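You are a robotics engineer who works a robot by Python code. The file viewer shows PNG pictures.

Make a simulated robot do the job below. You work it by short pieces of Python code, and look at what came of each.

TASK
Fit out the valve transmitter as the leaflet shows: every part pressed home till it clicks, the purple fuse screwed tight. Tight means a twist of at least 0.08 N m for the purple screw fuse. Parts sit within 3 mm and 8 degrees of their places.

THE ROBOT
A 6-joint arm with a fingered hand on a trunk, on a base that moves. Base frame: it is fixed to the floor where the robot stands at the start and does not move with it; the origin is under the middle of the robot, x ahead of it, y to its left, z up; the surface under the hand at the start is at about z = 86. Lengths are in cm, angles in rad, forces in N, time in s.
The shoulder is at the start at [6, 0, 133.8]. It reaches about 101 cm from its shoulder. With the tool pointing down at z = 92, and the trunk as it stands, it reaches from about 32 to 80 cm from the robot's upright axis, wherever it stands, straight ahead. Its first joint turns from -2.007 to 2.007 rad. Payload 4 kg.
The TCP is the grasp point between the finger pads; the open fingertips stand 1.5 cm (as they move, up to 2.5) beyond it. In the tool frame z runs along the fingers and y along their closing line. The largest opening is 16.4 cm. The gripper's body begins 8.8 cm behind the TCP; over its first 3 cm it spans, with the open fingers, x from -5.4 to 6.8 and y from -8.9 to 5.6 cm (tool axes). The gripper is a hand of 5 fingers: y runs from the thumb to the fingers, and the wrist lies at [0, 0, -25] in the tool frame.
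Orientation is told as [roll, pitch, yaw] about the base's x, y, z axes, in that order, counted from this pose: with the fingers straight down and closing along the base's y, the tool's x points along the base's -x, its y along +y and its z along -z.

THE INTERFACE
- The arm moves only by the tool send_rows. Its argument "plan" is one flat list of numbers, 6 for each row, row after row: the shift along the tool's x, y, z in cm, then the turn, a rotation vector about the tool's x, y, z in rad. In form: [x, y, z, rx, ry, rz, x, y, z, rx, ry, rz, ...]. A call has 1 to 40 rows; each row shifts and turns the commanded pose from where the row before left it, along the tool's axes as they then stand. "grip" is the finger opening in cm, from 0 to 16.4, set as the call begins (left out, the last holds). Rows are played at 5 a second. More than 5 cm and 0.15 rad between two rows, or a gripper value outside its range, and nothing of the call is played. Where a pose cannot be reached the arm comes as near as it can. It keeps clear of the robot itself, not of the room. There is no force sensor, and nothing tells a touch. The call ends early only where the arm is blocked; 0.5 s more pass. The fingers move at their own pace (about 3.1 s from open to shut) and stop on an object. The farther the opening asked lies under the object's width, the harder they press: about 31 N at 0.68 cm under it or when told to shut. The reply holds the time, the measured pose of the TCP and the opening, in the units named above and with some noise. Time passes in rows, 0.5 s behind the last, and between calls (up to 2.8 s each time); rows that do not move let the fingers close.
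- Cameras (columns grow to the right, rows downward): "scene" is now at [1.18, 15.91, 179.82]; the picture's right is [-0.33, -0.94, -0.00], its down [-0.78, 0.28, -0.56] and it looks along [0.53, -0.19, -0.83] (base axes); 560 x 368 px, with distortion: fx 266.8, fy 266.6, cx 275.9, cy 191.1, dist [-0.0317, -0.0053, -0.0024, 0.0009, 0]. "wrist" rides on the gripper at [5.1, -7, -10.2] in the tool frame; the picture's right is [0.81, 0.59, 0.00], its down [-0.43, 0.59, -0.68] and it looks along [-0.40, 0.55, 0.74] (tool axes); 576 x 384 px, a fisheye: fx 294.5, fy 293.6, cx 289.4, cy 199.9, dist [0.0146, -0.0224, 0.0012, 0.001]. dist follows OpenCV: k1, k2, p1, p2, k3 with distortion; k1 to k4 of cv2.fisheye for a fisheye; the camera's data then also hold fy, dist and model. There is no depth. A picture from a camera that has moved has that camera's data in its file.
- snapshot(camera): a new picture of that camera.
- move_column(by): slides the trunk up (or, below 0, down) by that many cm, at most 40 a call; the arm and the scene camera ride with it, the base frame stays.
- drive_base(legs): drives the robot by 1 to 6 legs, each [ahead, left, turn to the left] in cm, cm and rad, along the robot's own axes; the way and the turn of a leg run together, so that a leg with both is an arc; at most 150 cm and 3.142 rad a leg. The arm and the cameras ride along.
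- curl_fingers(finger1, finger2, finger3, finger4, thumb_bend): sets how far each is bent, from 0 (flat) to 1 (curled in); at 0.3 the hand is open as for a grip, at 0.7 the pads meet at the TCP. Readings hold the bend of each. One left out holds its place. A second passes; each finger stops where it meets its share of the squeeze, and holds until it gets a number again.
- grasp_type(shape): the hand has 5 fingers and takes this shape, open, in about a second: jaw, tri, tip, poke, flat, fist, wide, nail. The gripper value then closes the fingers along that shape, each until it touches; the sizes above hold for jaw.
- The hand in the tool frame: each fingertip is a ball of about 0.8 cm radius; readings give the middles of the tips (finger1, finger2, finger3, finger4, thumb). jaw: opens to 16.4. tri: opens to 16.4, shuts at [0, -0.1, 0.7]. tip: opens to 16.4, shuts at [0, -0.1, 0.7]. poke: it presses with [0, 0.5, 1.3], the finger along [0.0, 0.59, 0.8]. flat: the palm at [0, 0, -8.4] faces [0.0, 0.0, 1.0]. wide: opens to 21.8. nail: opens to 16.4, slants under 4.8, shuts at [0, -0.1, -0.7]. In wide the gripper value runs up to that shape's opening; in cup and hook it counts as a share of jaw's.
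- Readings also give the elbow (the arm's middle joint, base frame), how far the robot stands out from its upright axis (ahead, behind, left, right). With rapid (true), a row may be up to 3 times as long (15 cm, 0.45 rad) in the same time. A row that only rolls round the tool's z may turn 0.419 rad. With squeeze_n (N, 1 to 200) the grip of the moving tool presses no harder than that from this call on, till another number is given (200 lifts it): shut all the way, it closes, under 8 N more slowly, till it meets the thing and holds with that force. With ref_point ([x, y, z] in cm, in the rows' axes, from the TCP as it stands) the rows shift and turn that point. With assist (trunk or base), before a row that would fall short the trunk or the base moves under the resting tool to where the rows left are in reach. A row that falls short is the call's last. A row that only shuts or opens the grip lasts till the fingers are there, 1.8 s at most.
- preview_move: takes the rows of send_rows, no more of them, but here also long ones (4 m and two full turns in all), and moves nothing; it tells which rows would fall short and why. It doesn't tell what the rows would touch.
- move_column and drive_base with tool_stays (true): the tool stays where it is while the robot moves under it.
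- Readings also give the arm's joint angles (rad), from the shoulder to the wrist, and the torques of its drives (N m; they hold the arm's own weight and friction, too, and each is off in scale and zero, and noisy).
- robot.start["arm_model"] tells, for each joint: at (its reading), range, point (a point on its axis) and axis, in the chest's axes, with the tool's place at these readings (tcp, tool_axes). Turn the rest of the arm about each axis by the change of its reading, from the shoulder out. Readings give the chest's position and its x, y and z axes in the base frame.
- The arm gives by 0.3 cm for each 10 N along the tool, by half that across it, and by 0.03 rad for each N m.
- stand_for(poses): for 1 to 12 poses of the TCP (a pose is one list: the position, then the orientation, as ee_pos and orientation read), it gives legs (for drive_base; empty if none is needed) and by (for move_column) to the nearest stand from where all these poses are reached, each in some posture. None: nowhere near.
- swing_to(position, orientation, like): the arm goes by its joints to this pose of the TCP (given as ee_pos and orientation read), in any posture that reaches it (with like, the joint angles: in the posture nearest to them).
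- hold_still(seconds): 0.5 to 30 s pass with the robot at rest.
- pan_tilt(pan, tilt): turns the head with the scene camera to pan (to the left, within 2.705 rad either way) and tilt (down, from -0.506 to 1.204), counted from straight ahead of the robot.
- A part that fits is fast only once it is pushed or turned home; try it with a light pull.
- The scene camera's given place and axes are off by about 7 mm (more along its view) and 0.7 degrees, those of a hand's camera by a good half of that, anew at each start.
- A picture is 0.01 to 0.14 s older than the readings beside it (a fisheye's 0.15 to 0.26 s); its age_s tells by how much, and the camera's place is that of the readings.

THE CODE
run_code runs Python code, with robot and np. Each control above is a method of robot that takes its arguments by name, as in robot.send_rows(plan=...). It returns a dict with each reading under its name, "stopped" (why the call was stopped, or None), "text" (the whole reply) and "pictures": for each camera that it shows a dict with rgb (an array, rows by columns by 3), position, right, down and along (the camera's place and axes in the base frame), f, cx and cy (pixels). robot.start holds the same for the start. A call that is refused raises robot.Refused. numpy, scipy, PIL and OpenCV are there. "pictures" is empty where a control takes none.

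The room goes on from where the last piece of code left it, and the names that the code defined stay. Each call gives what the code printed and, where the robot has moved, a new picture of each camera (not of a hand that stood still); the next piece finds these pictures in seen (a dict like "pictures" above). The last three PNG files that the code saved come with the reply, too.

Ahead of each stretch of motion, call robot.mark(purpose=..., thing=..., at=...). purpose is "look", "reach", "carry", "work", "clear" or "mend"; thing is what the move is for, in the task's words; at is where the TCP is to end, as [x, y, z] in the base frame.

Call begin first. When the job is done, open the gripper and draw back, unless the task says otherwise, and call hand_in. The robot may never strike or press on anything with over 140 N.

Request:
begin()

```text
The code runs in /workdir/runs/start0.
clock: 0.0
ee_pos: [26.02, -40.23, 113.78]
orientation: [0.0, 0.0, 0.001]
grip_width: 16.38
shape: jaw
bend: [0.3, 0.3, 0.3, 0.3, 0.3]
fingertips: [[8.48, -2.78, 0.67], [5.39, 7.28, 0.75], [-5.35, 7.22, 0.69], [-8.47, -2.73, 0.71], [-0.02, -9.02, 0.63]]
joint angles: [1.108, 0.318, 0.0, 2.086, 0.0, 0.74, -2.679]
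joint torques: [-1.02, -14.67, -0.53, -7.76, 0.1, -0.22, -0.32]
elbow: [12.46, -13.06, 166.06]
trunk travel left (down, up): [-86.6, 12.4]
robot x, y, heading: [-0.17, -0.05, 0.004]
stands out: [35.7, 30.8, 30.8, 50.1]
chest position: [0.02, -0.04, 133.81]
chest axes: [[1.0, 0.0, -0.0004], [0.0, 1.0, 0.0006], [0.0004, -0.0006, 1.0]]
head pan, tilt: [-0.34, 0.979]
at 0 s; pictures: scene, wrist
```

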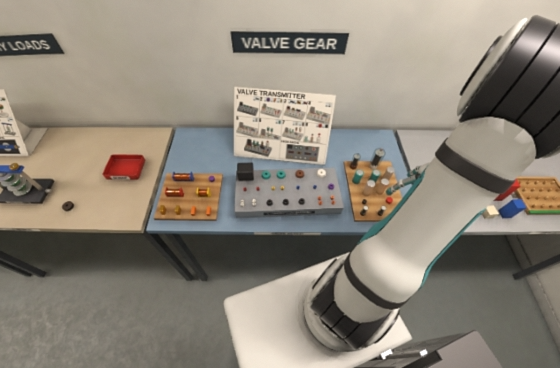

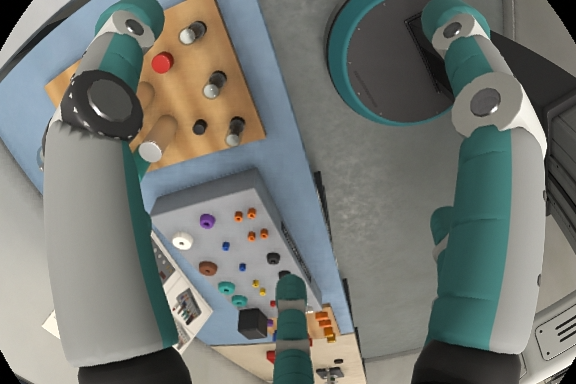

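```python
import json, cv2
from PIL import Image
s=robot.start
for k,v in s.items():
    if k!='pictures': print(k, v)
for c,p in s['pictures'].items():
    print(c,{k:(v if k!='rgb' else v.shape) for k,v in p.items()})
im=s['pictures']['scene']['rgb']
def crop(im,x0,y0,x1,y1,sc,name):
    c=im[y0:y1,x0:x1]
    c=cv2.resize(c,None,fx=sc,fy=sc,interpolation=cv2.INTER_CUBIC)
    Image.fromarray(c).save(name)
crop(im,140,70,420,240,4,'a.png')
crop(im,225,80,345,170,9,'b.png')
```

```text
stopped None
text clock: 0.0
ee_pos: [26.02, -40.23, 113.78]
orientation: [0.0, 0.0, 0.001]
grip_width: 16.38
shape: jaw
bend: [0.3, 0.3, 0.3, 0.3, 0.3]
fingertips: [[8.48, -2.78, 0.67], [5.39, 7.28, 0.75], [-5.35, 7.22, 0.69], [-8.47, -2.73, 0.71], [-0.02, -9.02, 0.63]]
joint angles: [1.108, 0.318, 0.0, 2.086, 0.0, 0.74, -2.679]
joint torques: [-1.02, -14.67, -0.53, -7.76, 0.1, -0.22, -0.32]
elbow: [12.46, -13.06, 166.06]
trunk travel left (down, up): [-86.6, 12.4]
robot x, y, heading: [-0.17, -0.05, 0.004]
stands out: [35.7, 30.8, 30.8, 50.1]
chest position: [0.02, -0.04, 133.81]
chest axes: [[1.0, 0.0, -0.0004], [0.0, 1.0, 0.0006], [0.0004, -0.0006, 1.0]]
head pan, tilt: [-0.34, 0.979]
clock 0.0
ee_pos [26.02, -40.23, 113.78]
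orientation [0.0, 0.0, 0.001]
grip_width 16.38
shape jaw
bend [0.3, 0.3, 0.3, 0.3, 0.3]
fingertips [[8.48, -2.78, 0.67], [5.39, 7.28, 0.75], [-5.35, 7.22, 0.69], [-8.47, -2.73, 0.71], [-0.02, -9.02, 0.63]]
joint angles [1.108, 0.318, 0.0, 2.086, 0.0, 0.74, -2.679]
joint torques [-1.02, -14.67, -0.53, -7.76, 0.1, -0.22, -0.32]
elbow [12.46, -13.06, 166.06]
trunk travel left (down, up) [-86.6, 12.4]
robot x, y, heading [-0.17, -0.05, 0.004]
stands out [35.7, 30.8, 30.8, 50.1]
chest position [0.02, -0.04, 133.81]
chest axes [[1.0, 0.0, -0.0004], [0.0, 1.0, 0.0006], [0.0004, -0.0006, 1.0]]
head pan, tilt [-0.34, 0.979]
arm_model {'at': [1.10898, 0.31695, 0.0, 2.08497, -0.00017, 0.73985, -2.67978], 'range': [[-1.95477, 1.95477], [-0.31416, 2.70526], [0.0, 0.0], [0.03491, 2.56563], [-2.86234, 2.86234], [-1.41372, 1.41372], [-3.00197, 3.00197]], 'point': [[5.95, 0.07, -9.96], [5.95, 0.08, 0.04], [7.42, -2.87, 10.09], [12.48, -13.06, 32.35], [17.65, -23.45, 25.43], [25.92, -40.05, 5.14], [25.92, -40.05, -1.86]], 'axis': [[0.0004, -0.0006, -1.0], [0.8953, 0.4455, 0.0001], [0.0, 0.0, 0.0], [0.8953, 0.4455, 0.0001], [0.3006, -0.604, -0.7381], [0.8952, 0.4456, 0.0], [0.0003, -0.0006, -1.0]], 'slides': [False, False, False, False, False, False, False], 'tcp': [25.93, -40.06, -19.86], 'tool_axes': [[-1.0, -0.0001, -0.0003], [-0.0001, 1.0, -0.0006], [0.0003, -0.0006, -1.0]]}
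scene {'position': array([  1.18,  15.91, 179.82]), 'right': array([-3.342e-01, -9.425e-01, -4.000e-04]), 'down': array([-0.7821,  0.2776, -0.5579]), 'along': array([ 0.526 , -0.1862, -0.8299]), 'f': 266.8, 'cx': 275.9, 'cy': 191.1, 'fy': 266.6, 'dist': array([-0.0317, -0.0053, -0.0024,  0.0009,  0.    ]), 'model': 'radial', 'age_s': 0.025, 'rgb': (368, 560, 3)}
wrist {'position': array([ 20.86, -47.24, 123.99]), 'right': array([-0.8096,  0.587 , -0.0013]), 'down': array([0.4312, 0.5962, 0.6772]), 'along': array([ 0.3982,  0.5476, -0.7359]), 'f': 294.5, 'cx': 289.4, 'cy': 199.9, 'fy': 293.6, 'dist': array([ 0.0146, -0.0224,  0.0012,  0.001 ]), 'model': 'fisheye', 'age_s': 0.23, 'rgb': (384, 576, 3)}
at 0 s; pictures: a.png, b.png
```

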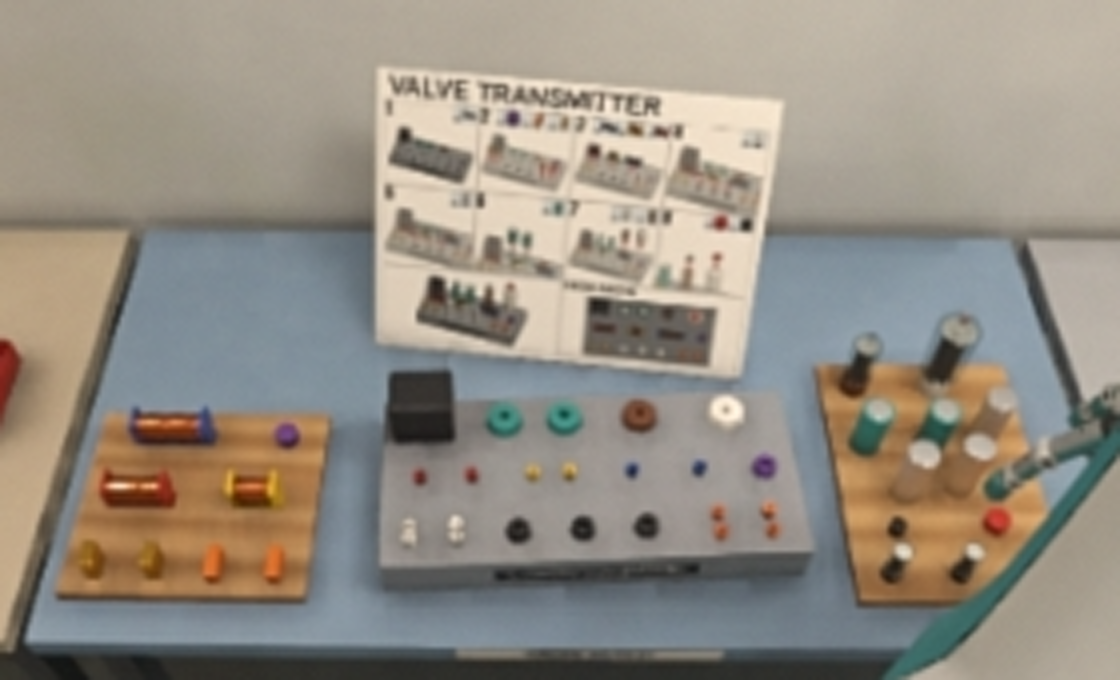

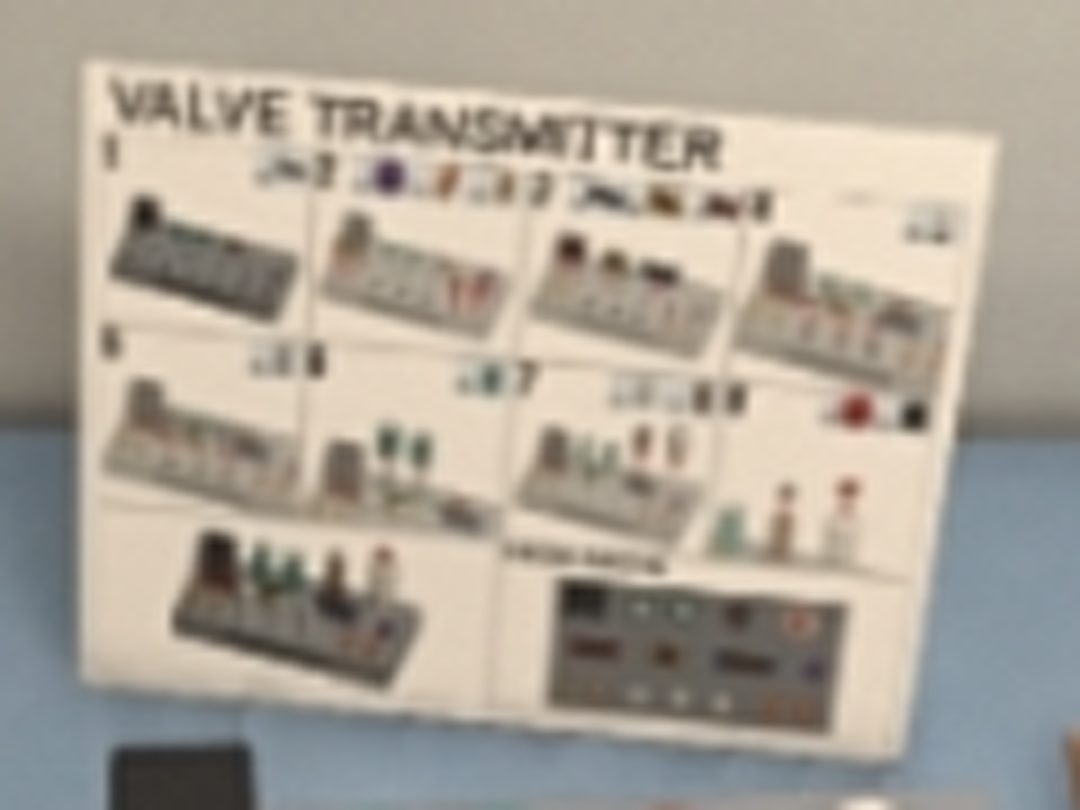

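```python
from scipy.spatial.transform import Rotation as Rot
np.set_printoptions(precision=2,suppress=True,linewidth=160)
def Kof(p): return np.array([[p['f'],0,p['cx']],[0,p['fy'],p['cy']],[0,0,1.]])
def Rof(p):
    R=np.array([p['right'],p['down'],p['along']],float).T
    u,_,v=np.linalg.svd(R); return u@v
def undist(p,uv):
    uv=np.array(uv,float).reshape(-1,1,2)
    if p['model']=='fisheye':
        x=(uv[:,0,0]-p['cx'])/p['f']; y=(uv[:,0,1]-p['cy'])/p['fy']
        td=np.hypot(x,y); th=td.copy(); k=p['dist']
        for _ in range(12):
            f=th*(1+k[0]*th**2+k[1]*th**4+k[2]*th**6+k[3]*th**8)-td
            d=1+3*k[0]*th**2+5*k[1]*th**4+7*k[2]*th**6+9*k[3]*th**8
            th-=f/d
        s=np.sin(th)/np.maximum(td,1e-9)
        return np.c_[x*s,y*s,np.cos(th)]
    n=cv2.undistortPoints(uv,Kof(p),np.array(p['dist'],float)).reshape(-1,2)
    d=np.c_[n,np.ones(len(n))]; return d/np.linalg.norm(d,axis=1)[:,None]
def rays(p,uv): return undist(p,uv)@Rof(p).T
def onz(p,uv,z):
    d=rays(p,uv); o=np.array(p['position'],float)
    return o+d*((z-o[2])/d[:,2])[:,None]
def projc(p,c):
    k=p['dist']
    if p['model']=='fisheye':
        r=np.hypot(c[:,0],c[:,1]); th=np.arctan2(r,c[:,2])
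        td=th*(1+k[0]*th**2+k[1]*th**4+k[2]*th**6+k[3]*th**8)
        s=td/np.maximum(r,1e-9)
        return np.c_[c[:,0]*s*p['f']+p['cx'],c[:,1]*s*p['fy']+p['cy']]
    x=c[:,0]/c[:,2]; y=c[:,1]/c[:,2]; r2=x*x+y*y
    g=1+k[0]*r2+k[1]*r2**2+k[4]*r2**3
    xd=x*g+2*k[2]*x*y+k[3]*(r2+2*x*x); yd=y*g+k[2]*(r2+2*y*y)+2*k[3]*x*y
    return np.c_[xd*p['f']+p['cx'],yd*p['fy']+p['cy']]
def proj(p,X):
    X=np.array(X,float).reshape(-1,3)
    return projc(p,(X-np.array(p['position']))@Rof(p))
S0=s['pictures']['scene']; W0=s['pictures']['wrist']
def z4(pts): return np.array(pts)/4+[140,70]-0.375
print('table',onz(S0,z4([(25,645),(850,652),(140,230),(1020,238)]),86))
print('left tray',onz(S0,z4([(57,595),(305,598),(330,418),(107,413)]),87))
print('right tray',onz(S0,z4([(860,603),(815,368),(1003,367)]),87))
print('chassis base',onz(S0,z4([(385,588),(808,573)]),86))
for z in (89,90,91,92): print('chassis top',z,onz(S0,z4([(381,568),(812,551),(780,392)]),z))
print('leaflet bottom',onz(S0,z4([(376,345),(742,378)]),86))
r=robot.snapshot(camera='scene'); print(r['text'])
```

```text
table [[ 59.91  48.78  86.  ]
 [ 32.65 -26.32  86.  ]
 [114.82  30.36  86.  ]
 [ 76.1  -74.29  86.  ]]
left tray [[63.83 44.95 87.  ]
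 [55.37 21.74 87.  ]
 [76.35 14.33 87.  ]
 [85.32 37.52 87.  ]]
right tray [[ 36.65 -29.32  87.  ]
 [ 64.94 -39.12  87.  ]
 [ 57.9  -59.46  87.  ]]
chassis base [[ 54.4   14.01  86.  ]
 [ 41.82 -26.52  86.  ]]
chassis top 89 [[ 54.98  13.87  89.  ]
 [ 42.61 -26.68  89.  ]
 [ 61.79 -32.73  89.  ]]
chassis top 90 [[ 54.39  13.9   90.  ]
 [ 42.16 -26.21  90.  ]
 [ 61.13 -32.19  90.  ]]
chassis top 91 [[ 53.79  13.92  91.  ]
 [ 41.7  -25.74  91.  ]
 [ 60.46 -31.66  91.  ]]
chassis top 92 [[ 53.2   13.94  92.  ]
 [ 41.24 -25.27  92.  ]
 [ 59.79 -31.12  92.  ]]
leaflet bottom [[ 85.85   6.81  86.  ]
 [ 67.08 -31.17  86.  ]]
taken
at 0 s; pictures: none, as the robot has not moved
```

```python
from scipy.optimize import least_squares
lp=z4([(376,345),(742,378),(783,100),(378,67)])
def leaf(x):
    c=np.array([x[0],x[1],86.3]); a=x[2]; t=x[3]; W=x[4]; H=x[5]
    u=np.array([np.sin(a),-np.cos(a),0]); w=np.array([np.cos(a),np.sin(a),0]); up=w*np.sin(t)+np.array([0,0,np.cos(t)])
    return np.array([c-u*W/2,c+u*W/2,c+u*W/2+up*H,c-u*W/2+up*H])
o=least_squares(lambda x:(proj(S0,leaf(x))-lp).ravel(),[76,-12,-0.45,0.3,42,30]); print(o.x,o.fun); LEAF=leaf(o.x); print(LEAF)
for nm,uv,z in [('fuse',(287,434),89),('blue',(172,425),89),('yel1',(90,557),89),('big',(958,330),99),('small',(903,553),93),('white',(726,410),91),('wh1',(408,530),90)]:
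    print(nm,onz(S0,z4([uv]),z))
R0=np.array([[-1,0,0],[0,1,0],[0,0,-1.]])
def Rtool(o): return Rot.from_euler('xyz',o).as_matrix()@R0
print(Rtool([0,0,0.001])@np.array([5.1,-7,-10.2])+s['ee_pos'])
a=np.mean([robot.snapshot(camera='scene')['pictures']['scene']['rgb'].astype(float) for _ in range(8)],0).astype(np.uint8)
crop(a,225,80,345,170,9,'b.png')
crop(a,330,130,430,230,9,'a.png')
crop(W0['rgb'],100,0,400,384,3,'c.png')
```

```text
[ 76.23 -12.09  -0.47   0.57  42.26  30.05] [ 0.04 -0.25  0.02  0.25 -0.02 -0.24 -0.03  0.24]
[[ 85.72   6.78  86.3 ]
 [ 66.74 -30.97  86.3 ]
 [ 81.22 -38.25 111.6 ]
 [100.2   -0.5  111.6 ]]
fuse [[74.16 19.17 89.  ]]
blue [[79.49 30.6  89.  ]]
yel1 [[65.75 40.79 89.  ]]
big [[ 56.33 -48.12  99.  ]]
small [[ 37.69 -32.81  93.  ]]
white [[ 60.18 -25.19  91.  ]]
wh1 [[57.68 10.28 90.  ]]
[ 20.93 -47.24 123.98]
at 0 s; pictures: b.png, a.png, c.png
```

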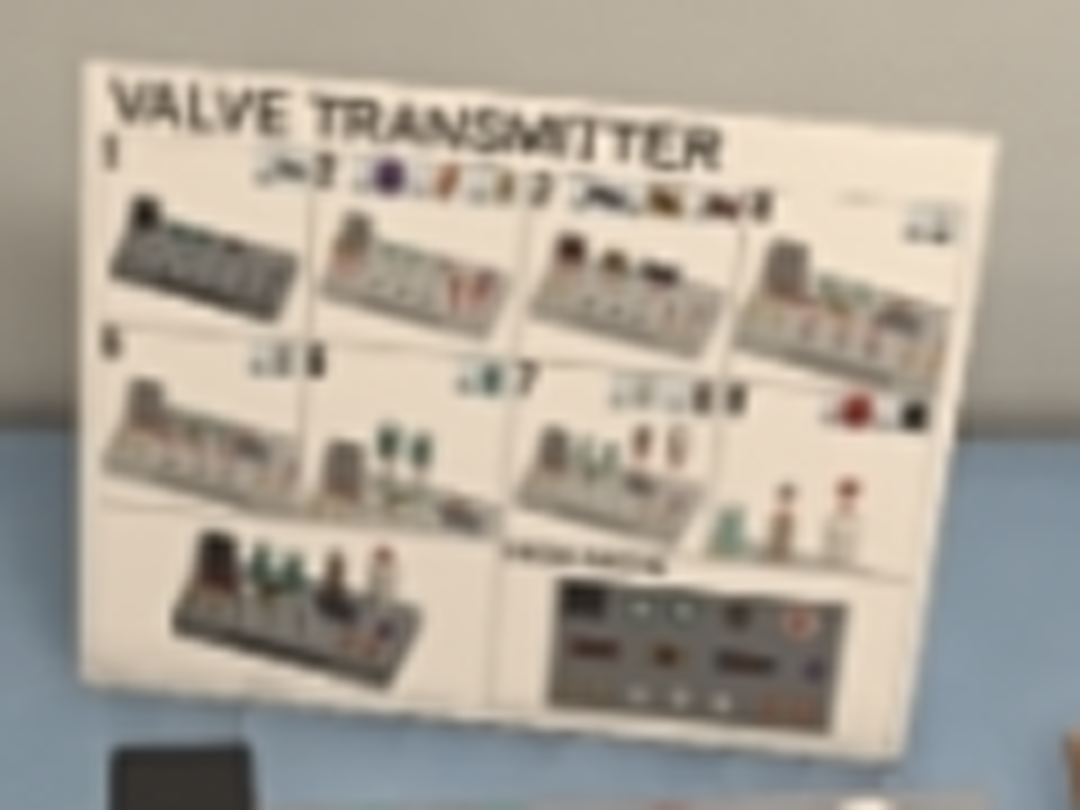

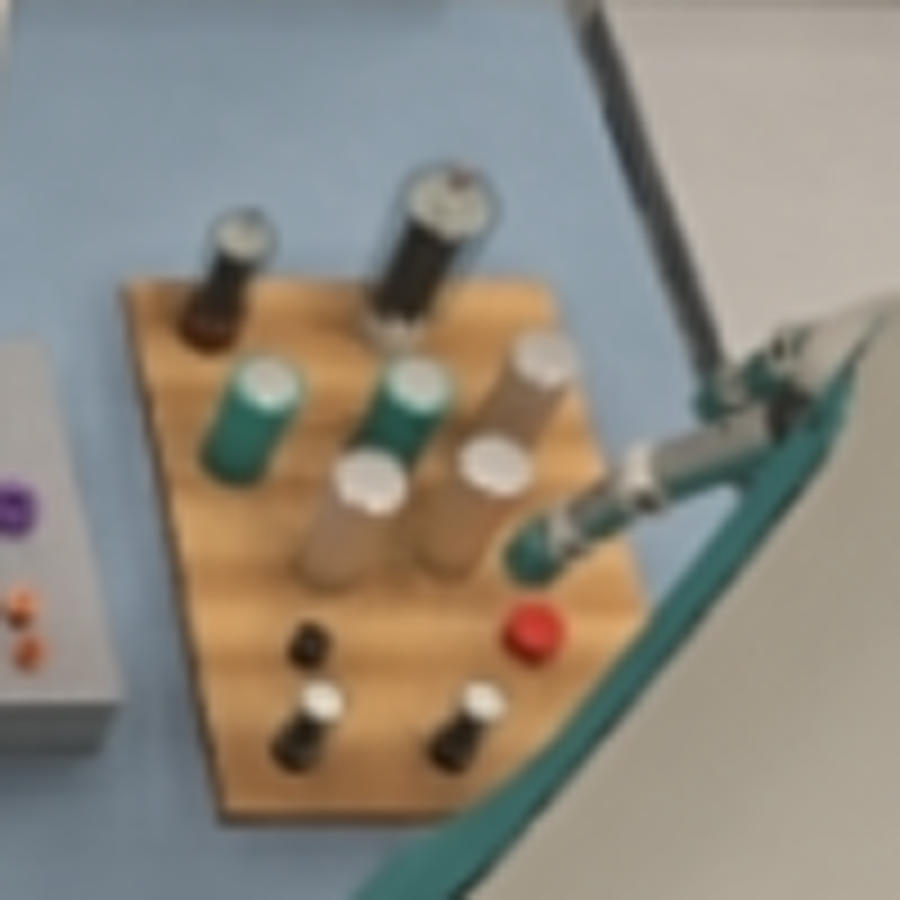

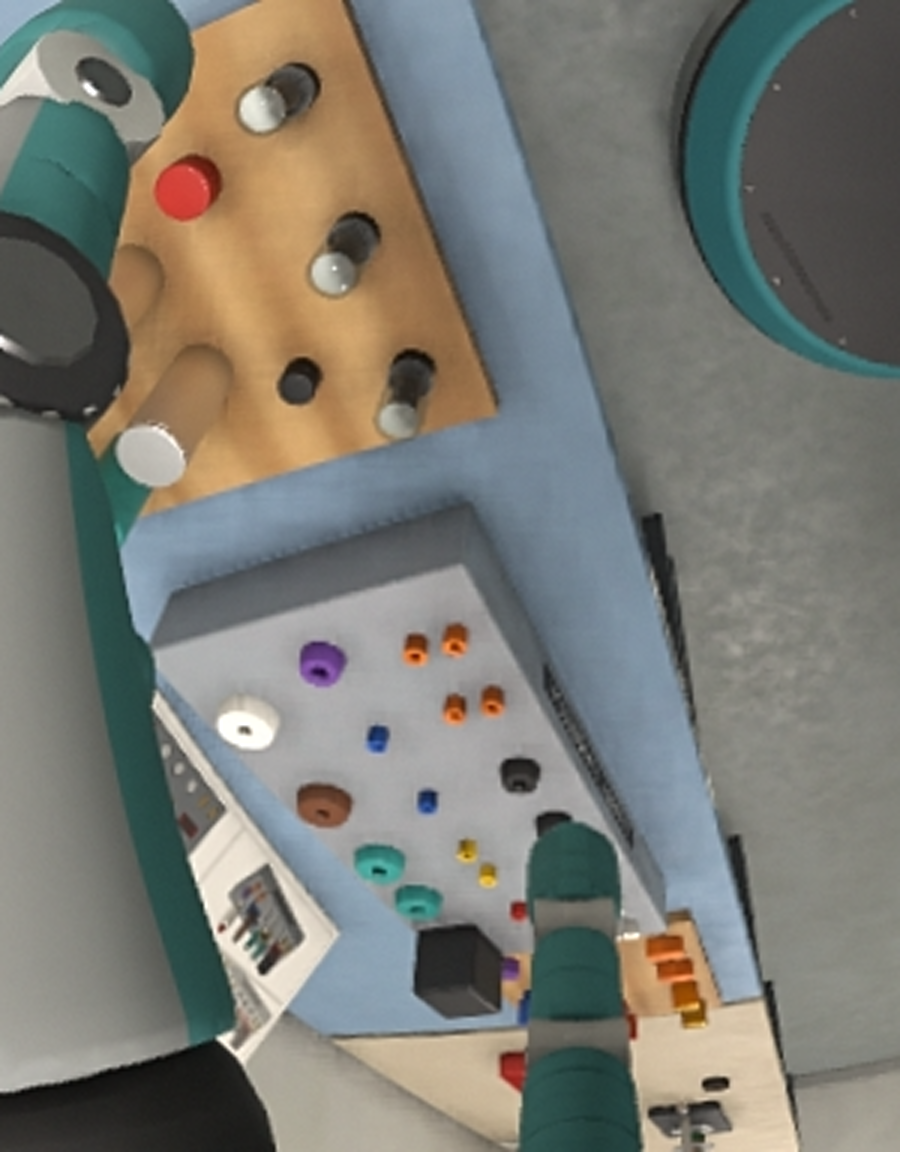

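```python
import pickle,os
LOG=[]
def show(r,keys=('clock','ee_pos','orientation','grip_width','stopped')):
    print({k:r.get(k) for k in keys})
th=-0.335; d=np.array([12.1,9.6])
M=np.array([[np.sin(th)/th,-(1-np.cos(th))/th],[(1-np.cos(th))/th,np.sin(th)/th]])
al=np.linalg.solve(M,d); print(al)
robot.mark(purpose='reach',thing='valve transmitter',at=[23.4,-37.0,113.8])
r=robot.drive_base(legs=[[float(al[0]),float(al[1]),th]])
print(r['text'])
r=robot.pan_tilt(pan=0.0,tilt=1.0); print(r['text'])
```

```text
[10.38 11.54]
clock: 1.9
ee_pos: [23.39, -37.01, 113.93]
orientation: [0.005, 0.002, -0.34]
grip_width: 16.38
shape: jaw
bend: [0.3, 0.3, 0.3, 0.3, 0.3]
fingertips: [[8.48, -2.78, 0.67], [5.39, 7.28, 0.75], [-5.35, 7.22, 0.69], [-8.47, -2.73, 0.71], [-0.02, -9.02, 0.63]]
joint angles: [1.108, 0.318, 0.0, 2.084, 0.0, 0.742, -2.679]
joint torques: [-1.25, -14.67, -0.45, -7.84, -0.02, -0.25, -0.32]
elbow: [19.78, -7.1, 166.12]
trunk travel left (down, up): [-86.6, 12.4]
robot x, y, heading: [12.45, 9.57, -0.34]
stands out: [35.7, 34.4, 31.7, 50.1]
chest position: [12.38, 9.46, 133.79]
chest axes: [[0.9425, -0.3342, -0.0006], [0.3342, 0.9425, 0.0004], [0.0005, -0.0005, 1.0]]
head pan, tilt: [-0.34, 0.979]
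clock: 3.1
ee_pos: [23.35, -37.01, 113.92]
orientation: [0.005, 0.0, -0.34]
grip_width: 16.38
shape: jaw
bend: [0.3, 0.3, 0.3, 0.3, 0.3]
fingertips: [[8.48, -2.78, 0.67], [5.39, 7.28, 0.75], [-5.35, 7.22, 0.69], [-8.47, -2.73, 0.71], [-0.02, -9.02, 0.63]]
joint angles: [1.108, 0.316, 0.0, 2.084, 0.0, 0.742, -2.679]
joint torques: [-1.01, -14.74, -0.56, -8.08, 0.06, -0.24, -0.29]
elbow: [19.78, -7.1, 166.12]
trunk travel left (down, up): [-86.6, 12.4]
robot x, y, heading: [12.45, 9.57, -0.34]
stands out: [35.7, 34.4, 31.7, 50.1]
chest position: [12.35, 9.45, 133.79]
chest axes: [[0.9425, -0.3341, -0.0004], [0.3341, 0.9425, 0.0006], [0.0002, -0.0007, 1.0]]
head pan, tilt: [0.002, 1.002]
at 3 s; pictures: scene, wrist
```

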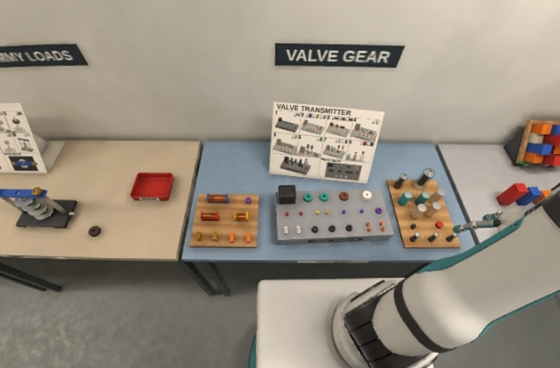

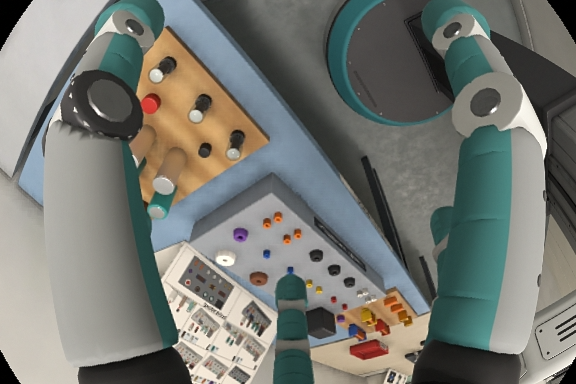

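```python
from scipy.spatial.transform import Slerp
from scipy.interpolate import CubicSpline, PchipInterpolator
AM=s['arm_model']
def fk(q,rd):
    R=np.eye(3); t=np.zeros(3)
    for i in range(7):
        ax=np.array(AM['axis'][i],float)
        if np.linalg.norm(ax)<0.5: continue
        Ri=Rot.from_rotvec(ax/np.linalg.norm(ax)*(q[i]-AM['at'][i])).as_matrix(); p=np.array(AM['point'][i])
        t=t+R@(p-Ri@p); R=R@Ri
    C=np.array(rd['chest axes']).T
    return np.array(rd['chest position'])+C@(R@np.array(AM['tcp'])+t), C@R@np.array(AM['tool_axes']).T
def ik(P,R,rd,q0=None):
    q0=np.array(rd['joint angles'] if q0 is None else q0,float)
    def f(q):
        p,Rr=fk(q,rd); return np.r_[p-P,30*Rot.from_matrix(Rr@R.T).as_rotvec(),q[2]]
    o=least_squares(f,q0); return o.x,np.abs(o.fun).max()
def Rz(psi): return Rtool([0,0,psi])
class St: pass
G=St(); G.r=r; G.P=np.array(r['ee_pos'],float); G.R=Rtool(r['orientation'])   # commanded pose as I know it
def rows_from(poses):
    P,R=G.P.copy(),G.R.copy(); plan=[]
    for Pn,Rn in poses:
        d=R.T@(Pn-P); w=Rot.from_matrix(R.T@Rn).as_rotvec()
        plan+=[float(x) for x in np.r_[d,w]]; P,R=Pn,Rn
    return plan
def path(wps,v=20.,w=0.62,acc=40.,rad=4.):
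    # wps: list of (P,R); rounded corners, eased speed
    Ps=[G.P]+[np.array(p,float) for p,_ in wps]; Rs=[G.R]+[R for _,R in wps]
    L=[max(np.linalg.norm(Ps[i+1]-Ps[i]),Rot.from_matrix(Rs[i].T@Rs[i+1]).magnitude()*v/w,1e-4) for i in range(len(Ps)-1)]
    S=np.r_[0,np.cumsum(L)]; Ps=np.array(Ps); sl=Slerp(S,Rot.from_matrix(np.array(Rs)))
    lin=lambda x:np.array([np.interp(x,S,Ps[:,k]) for k in range(3)])
    def pos(x):
        for i in range(1,len(S)-1):
            rr=min(rad,L[i-1]*0.45,L[i]*0.45)
            if abs(x-S[i])<rr:
                t=(x-S[i]+rr)/(2*rr); return (1-t)**2*lin(S[i]-rr)+2*t*(1-t)*Ps[i]+t*t*lin(S[i]+rr)
        return lin(x)
    D=S[-1]; vv=min(v,np.sqrt(D*acc)); ta=vv/acc; T=D/vv+ta; n=max(1,int(np.ceil(T/0.2)))
    out=[]
    for k in range(1,n+1):
        t=T*k/n
        x=0.5*acc*t*t if t<ta else (D-0.5*acc*(T-t)**2 if t>T-ta else 0.5*acc*ta*ta+vv*(t-ta))
        x=min(max(x,0),D); out.append((pos(x),sl(x).as_matrix()))
    return out
def send(poses,quiet=False,**kw):
    for i in range(0,len(poses),40):
        ch=poses[i:i+40]
        r=robot.send_rows(plan=rows_from(ch),**kw); kw.pop('grip',None)
        G.P,G.R=np.array(ch[-1][0],float),ch[-1][1]; G.r=r
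        LOG.append((G.P.copy(),G.R.copy(),{k:v for k,v in r.items() if k!='pictures'}))
        if r['stopped']:
            print('STOPPED',r['text']); break
    if not quiet: rep()
    return r
def rep():
    r=G.r; e=np.array(r['ee_pos'])-G.P; eo=Rot.from_matrix(Rtool(r['orientation'])@G.R.T).as_rotvec()
    print('t',r['clock'],'ee',r['ee_pos'],r['orientation'],'err',e.round(2),(eo*1000).round(0),'grip',r['grip_width'],'q',r['joint angles'])
def go(wps,v=20.,w=0.62,acc=40.,rad=4.,**kw): return send(path(wps,v,w,acc,rad),**kw)
PICS={}
def look(name,cam='wrist',n=6):
    ps=[robot.snapshot(camera=cam)['pictures'][cam] for _ in range(n+1)][1:]
    p=dict(ps[-1]); p['rgb']=np.mean([q['rgb'].astype(np.float32) for q in ps],0).round().astype(np.uint8)
    for k in ('position','right','down','along'): p[k]=np.mean([q[k] for q in ps],0)
    p['sd']=np.std([q['position'] for q in ps],0); p['cam']=cam
    p['rd']={k:v for k,v in G.r.items() if k!='pictures'}; p['cmd']=(G.P.copy(),G.R.copy())
    PICS[name]=p; return p
def save(im,name,sc=1):
    if sc!=1: im=cv2.resize(im,None,fx=sc,fy=sc,interpolation=cv2.INTER_CUBIC)
    Image.fromarray(im).save(name)
def rectify(p,O,ex,ey,W,H,ppc):
    xs,ys=np.meshgrid((np.arange(int(W*ppc))+.5)/ppc,(np.arange(int(H*ppc))+.5)/ppc)
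    X=np.array(O)+xs[...,None]*np.array(ex)+ys[...,None]*np.array(ey)
    uv=proj(p,X.reshape(-1,3)).reshape(xs.shape+(2,)).astype(np.float32)
    return cv2.remap(p['rgb'],uv[...,0],uv[...,1],cv2.INTER_CUBIC)
look('s1','scene'); p=look('w1'); print(p['sd'],PICS['s1']['sd'])
CAMT=np.array([5.1,-7,-10.2])
lc=LEAF.mean(0); lu=(LEAF[1]-LEAF[0]); lu/=np.linalg.norm(lu); lw=np.array([np.cos(-0.47),np.sin(-0.47),0])
cam=lc+7*lu-lw*25+np.array([0,0,21])
RA=Rz(-1.41); PA=cam-RA@CAMT; print(PA,ik(PA,RA,G.r))
pp=dict(p); pp['position']=cam; Rc=RA@Rz(-0.34).T@Rof(p); pp['right'],pp['down'],pp['along']=Rc.T
print(proj(pp,LEAF))
```

```text
[0. 0. 0.] [0. 0. 0.]
[ 65.76 -14.58 109.75] (array([ 0.09,  0.56,  0.  ,  1.82, -0.  ,  0.75, -0.59]), np.float64(2.842170943040401e-14))
[[480.4  129.17]
 [181.41 122.11]
 [167.02 361.67]
 [502.38 340.79]]
at 3 s; pictures: none, as the robot has not moved
```

```python
RA=Rot.from_rotvec(lu*0.18).as_matrix()@Rz(-1.41); print(RA[:,2])
cam=lc+9*lu-lw*21+np.array([0,0,17.5]); PA=cam-RA@CAMT; print(PA,ik(PA,RA,G.r))
robot.mark(purpose='look',thing='leaflet',at=PA.tolist())
go([([47,-29,114],Rz(-0.95)),(PA,RA)],rad=12)
p=look('w2')
lup=(LEAF[3]-LEAF[0])/np.linalg.norm(LEAF[3]-LEAF[0])
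save(rectify(p,LEAF[3]+lu*14+lup*1,lu,-lup,30,32,36),'a.png')
```

```text
[ 0.16 -0.08 -0.98]
[ 69.94 -18.93 107.96] (array([ 0.13,  0.63,  0.  ,  1.78,  0.  ,  0.55, -0.63]), np.float64(2.842170943040401e-14))
t 7.5 ee [70.02, -18.92, 107.75] [0.145, -0.11, -1.415] err [ 0.08  0.01 -0.21] [-5.  1.  3.] grip 16.38 q [0.131, 0.628, 0.0, 1.784, -0.005, 0.546, -0.632]
at 8 s; pictures: scene, wrist, a.png
```

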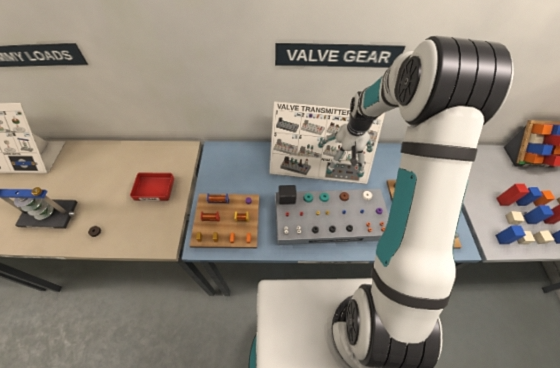

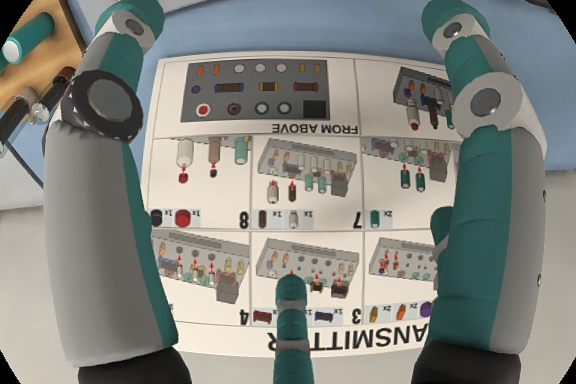

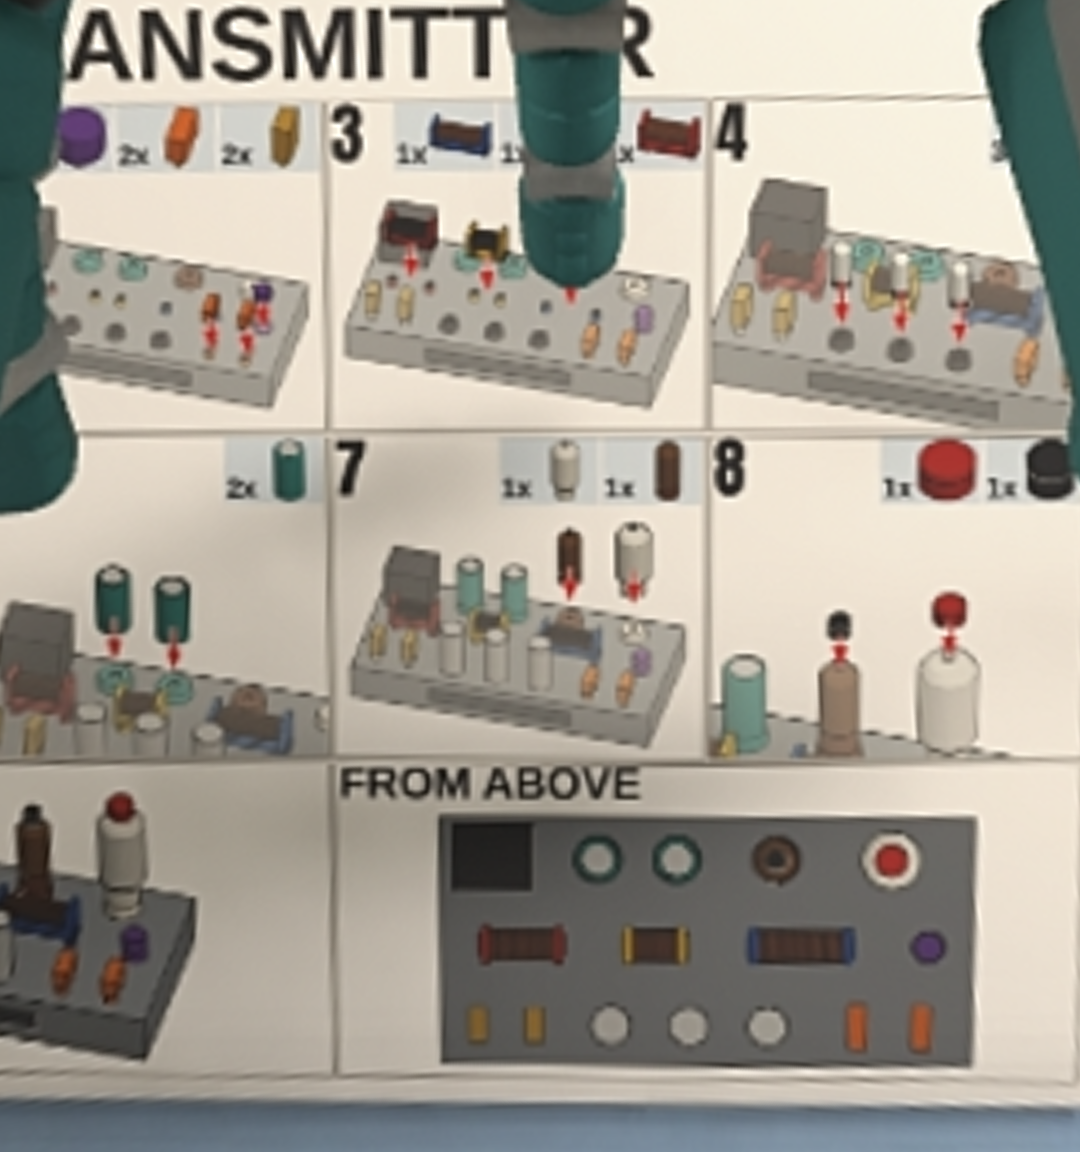

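```python
look('s2','scene')
cam=lc-11*lu-lw*21+np.array([0,0,17.5]); PB=cam-RA@CAMT
robot.mark(purpose='look',thing='leaflet',at=PB.tolist())
go([(PB,RA)])
p=look('w3'); look('s3','scene')
save(rectify(p,LEAF[3]-lu*2+lup*1,lu,-lup,28,32,36),'a.png')
crop(PICS['s3']['rgb'],270,70,370,190,8,'b.png')
crop(PICS['s2']['rgb'],310,70,410,190,8,'c.png')
```

```text
t 9.6 ee [79.02, -1.11, 107.74] [0.145, -0.11, -1.415] err [ 0.1  -0.04 -0.22] [-5.  1.  3.] grip 16.38 q [-0.225, 0.703, 0.0, 1.648, -0.113, 0.623, -0.192]
at 10 s; pictures: scene, wrist, a.png, b.png, c.png
```

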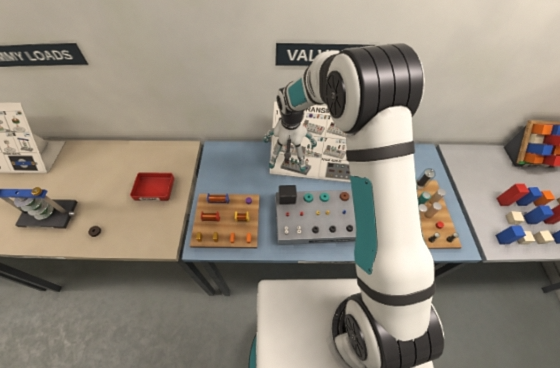

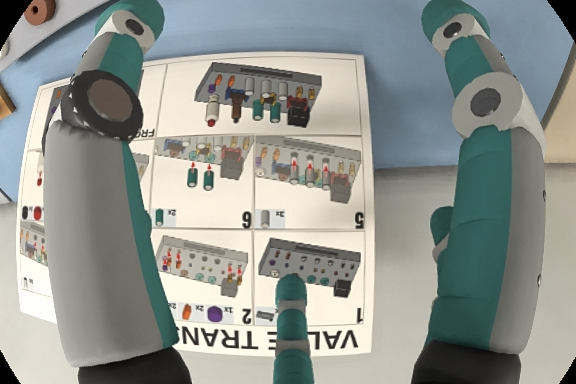

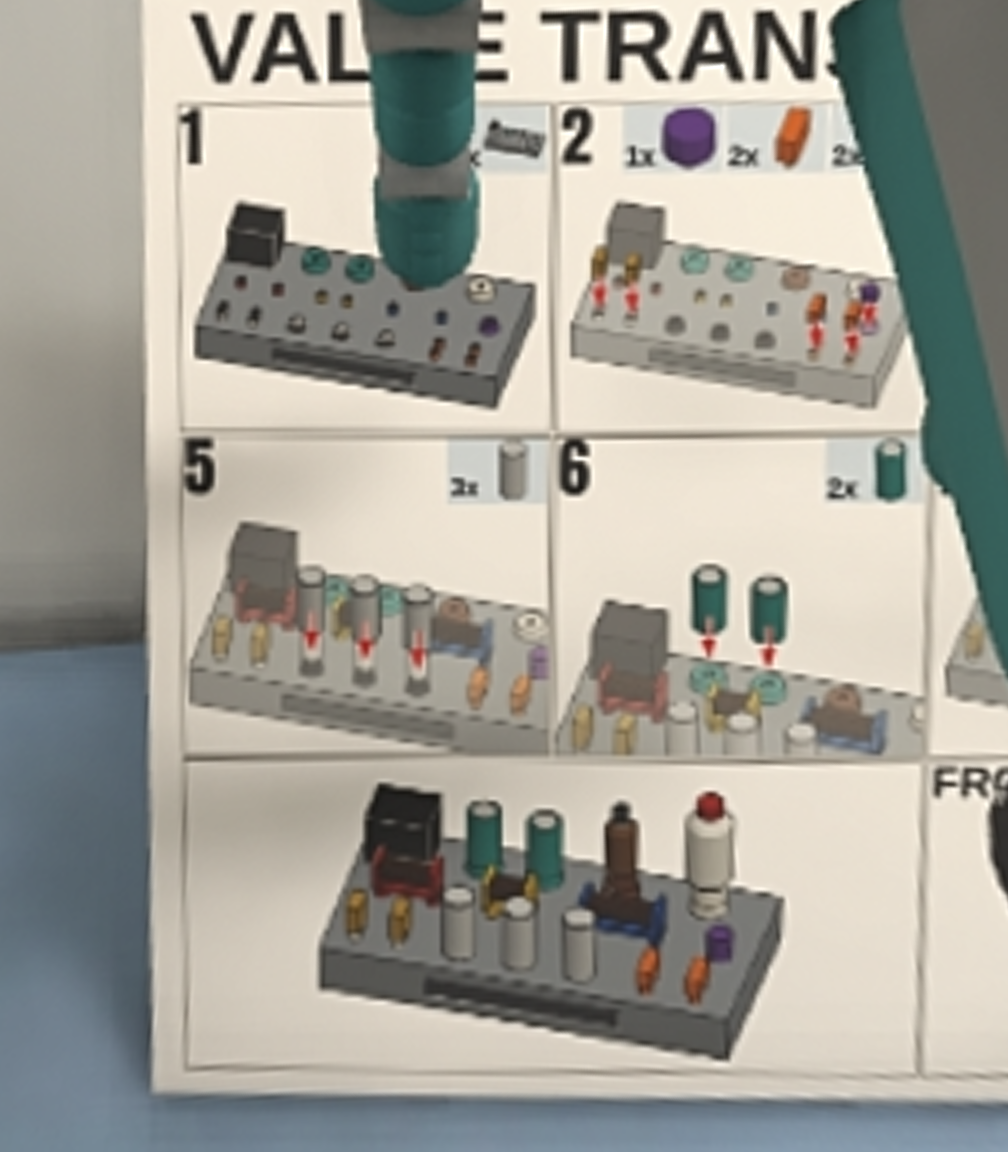

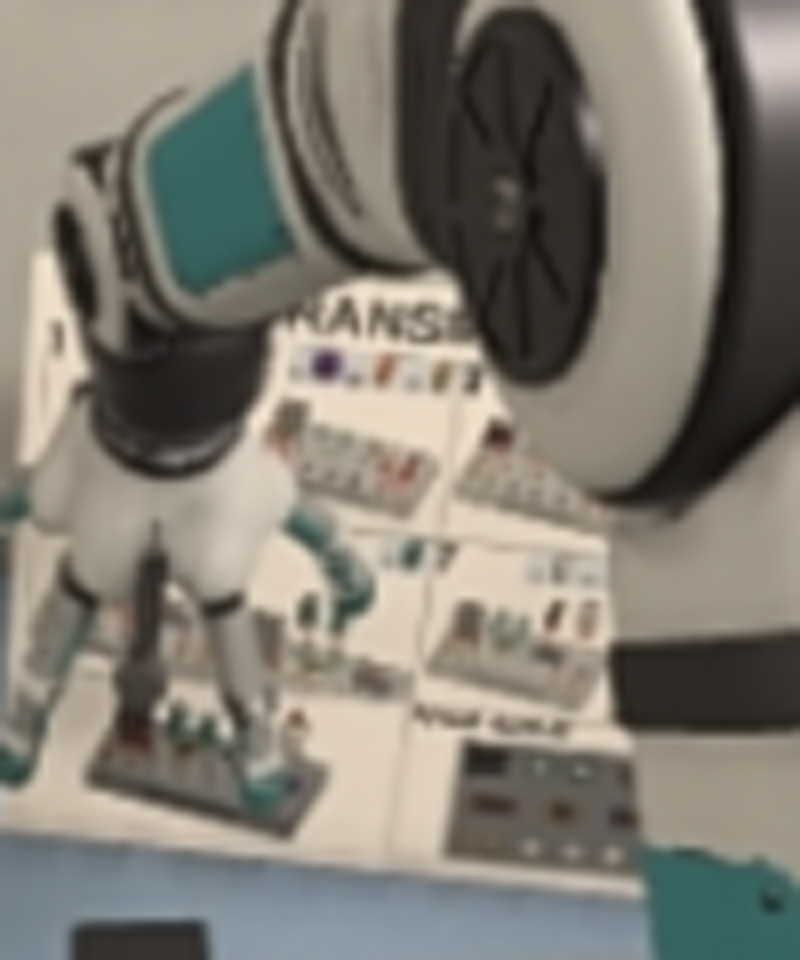

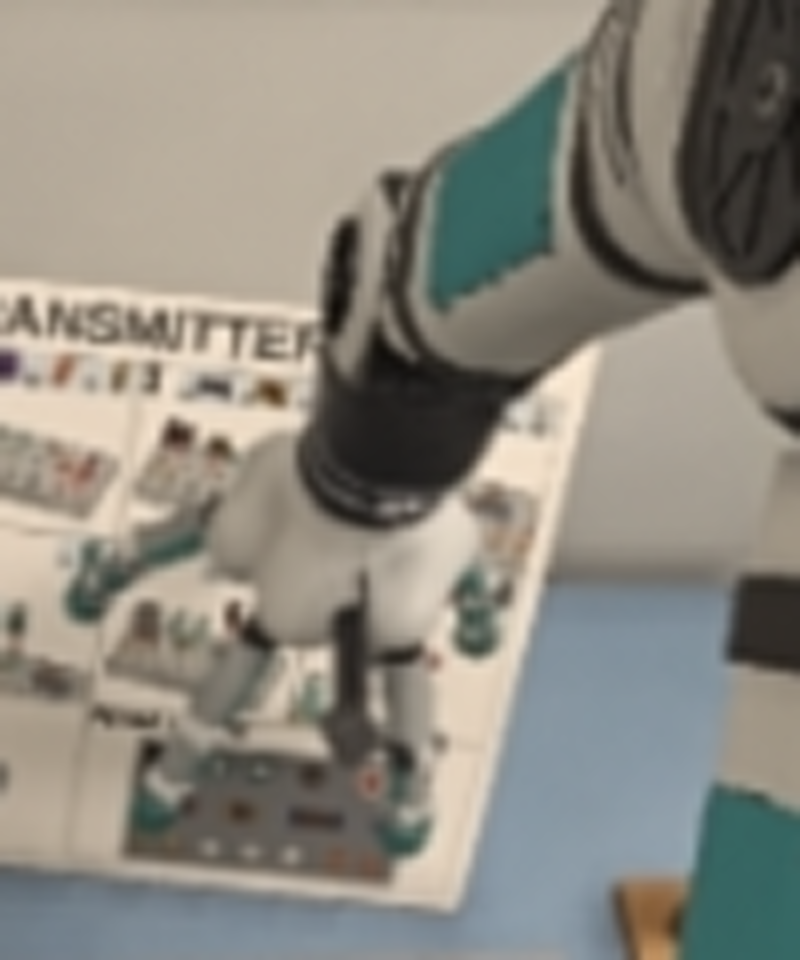

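```python
def sync(k=1.0):
    r=G.r; G.P=G.P+k*(np.array(r['ee_pos'])-G.P)
    G.R=Rot.from_rotvec(k*Rot.from_matrix(Rtool(r['orientation'])@G.R.T).as_rotvec()).as_matrix()@G.R
sync()
P1=np.array([66.1,30.0,101.5])
robot.mark(purpose='reach',thing='purple fuse',at=P1.tolist())
go([(P1,Rz(-1.28))])
p=look('w4'); look('s4','scene')
save(cv2.rotate(p['rgb'][0:260,130:450],cv2.ROTATE_180),'a.png',4)
```

```text
t 12.4 ee [66.13, 30.24, 101.43] [0.001, 0.002, -1.286] err [ 0.03  0.24 -0.07] [ 2. -0. -6.] grip 16.38 q [-0.777, 0.733, 0.0, 1.794, 0.005, 0.613, 0.147]
at 12 s; pictures: scene, wrist, a.png
```

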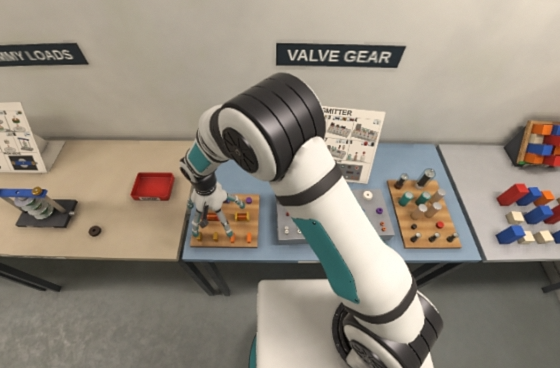

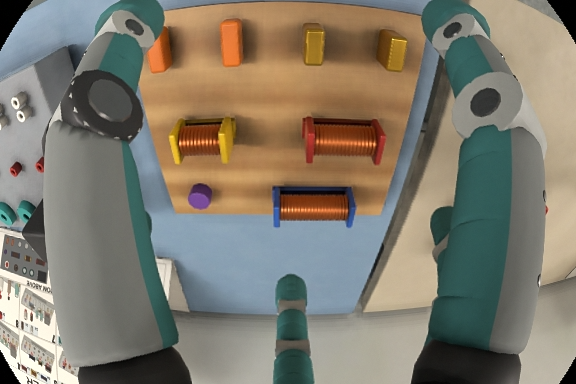

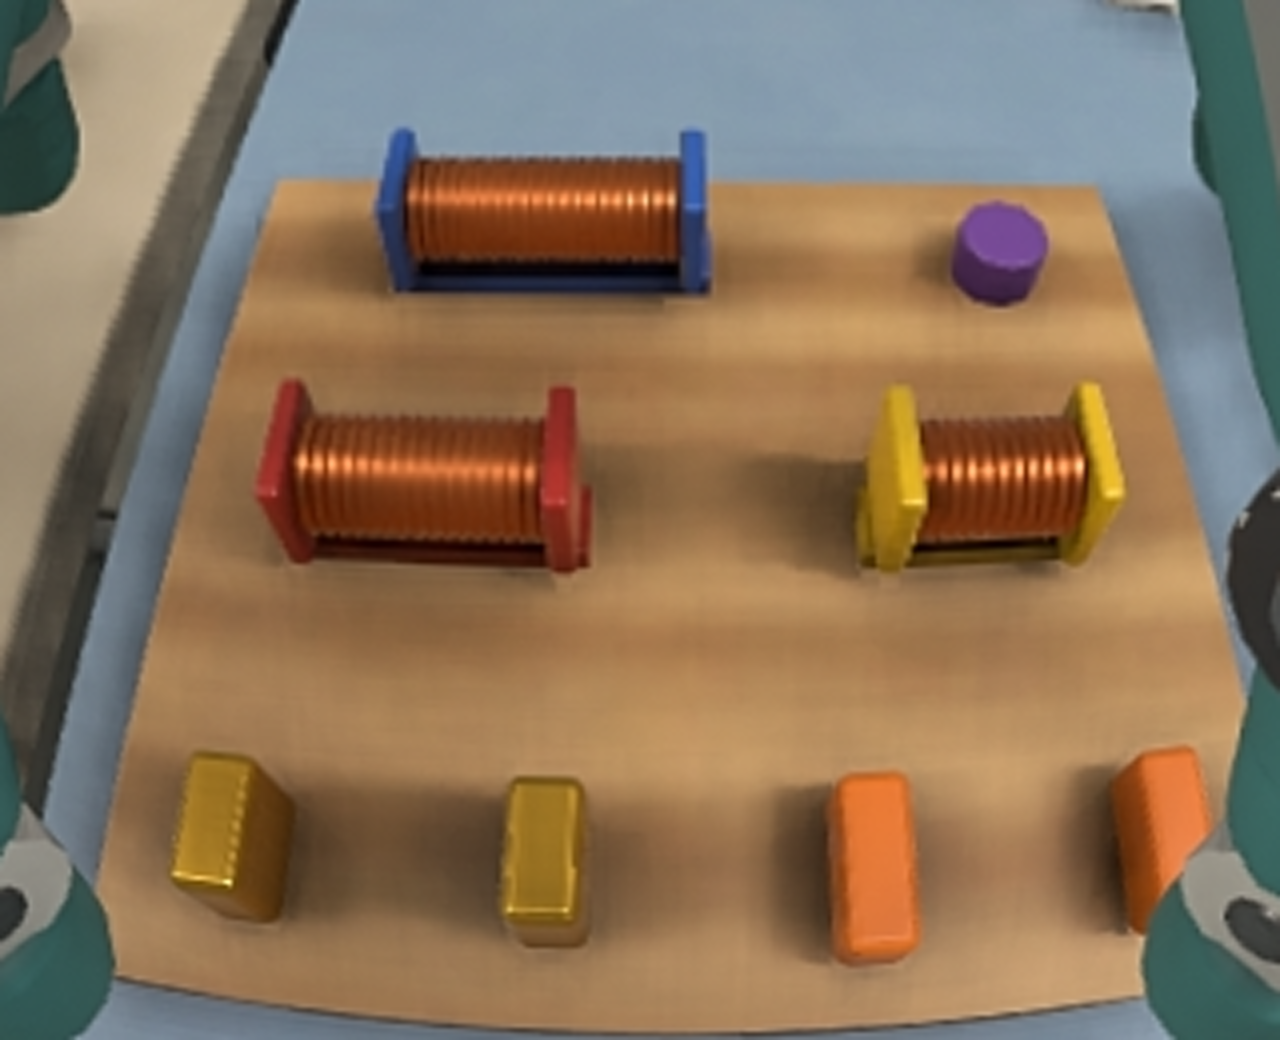

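```python
PICS['s0']=dict(S0,cam='scene'); PICS['w0']=dict(W0,cam='wrist',rd={k:v for k,v in s.items() if k!='pictures'})
def tri(obs):
    A=np.zeros((3,3)); b=np.zeros(3)
    for n,uv in obs:
        p=PICS[n]; d=rays(p,[uv])[0]; M=np.eye(3)-np.outer(d,d); A+=M; b+=M@p['position']
    X=np.linalg.solve(A,b); return X,[ (proj(PICS[n],X)[0]-uv).round(1) for n,uv in obs]
def w4p(x,y): return (130+320-(x+.5)/4-.5, 260-(y+.5)/4-.5)
def zoom(n,x0,y0,x1,y1,sc,name=None,pts=None,curves=None,grid=10,gam=1.0):
    im=PICS[n]['rgb'] if isinstance(n,str) else n['rgb']
    x0,y0=max(0,int(x0)),max(0,int(y0)); x1,y1=min(im.shape[1],int(x1)),min(im.shape[0],int(y1))
    c=cv2.resize(im[y0:y1,x0:x1],None,fx=sc,fy=sc,interpolation=cv2.INTER_CUBIC).copy()
    if gam!=1: c=(255*(c/255.)**gam).astype(np.uint8)
    T=lambda uv:((np.array(uv,float)-[x0,y0]+.5)*sc-.5)
    if grid:
        for x in range(-(-x0//grid)*grid,x1,grid):
            X=int(T((x,0))[0]); cv2.line(c,(X,0),(X,8),(255,255,0),1); cv2.putText(c,str(x),(X-12,20),0,0.4,(255,255,0),1)
        for y in range(-(-y0//grid)*grid,y1,grid):
            Y=int(T((0,y))[1]); cv2.line(c,(0,Y),(8,Y),(255,255,0),1); cv2.putText(c,str(y),(10,Y+4),0,0.4,(255,255,0),1)
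    for uv in ([] if pts is None else pts):
        a=T(uv); cv2.circle(c,(int(a[0]*16),int(a[1]*16)),24,(0,255,0),-1,cv2.LINE_AA,4)
    for cu in (curves or []):
        cv2.polylines(c,[(T(cu)*16).astype(np.int32)],False,(0,255,255),1,cv2.LINE_AA,4)
    if name: Image.fromarray(c).save(name)
    return c
print(tri([('w4',w4p(278,180)),('s0',z4([(107,413)])[0])]))
print(tri([('w4',w4p(1099,186)),('s0',z4([(330,418)])[0])]))
print(tri([('w4',w4p(1001,237)),('s0',z4([(287,432)])[0])]))
for z in (87,87.5,88,89,89.5): print(z,onz(PICS['w4'],[w4p(1001,237),w4p(996,270)],z).ravel())
zoom('s1',185,180,275,255,12,'a.png')
zoom('s1',265,175,405,250,9,'b.png')
```

```text
(array([77.18, 35.04, 95.15]), [array([7.1, 5. ]), array([1.7, 1. ])])
(array([73.84, 14.37, 90.34]), [array([-0.3, -1.4]), array([-0.1, -0.4])])
(array([72.27, 19.01, 91.77]), [array([-0.1, -0.6]), array([-0. , -0.1])])
87 [75.78 15.58 87.   74.71 16.41 87.  ]
87.5 [75.42 15.94 87.5  74.37 16.75 87.5 ]
88 [75.06 16.29 88.   74.04 17.09 88.  ]
89 [74.34 17.01 89.   73.36 17.77 89.  ]
89.5 [73.98 17.36 89.5  73.02 18.11 89.5 ]
at 12 s; pictures: a.png, b.png
```

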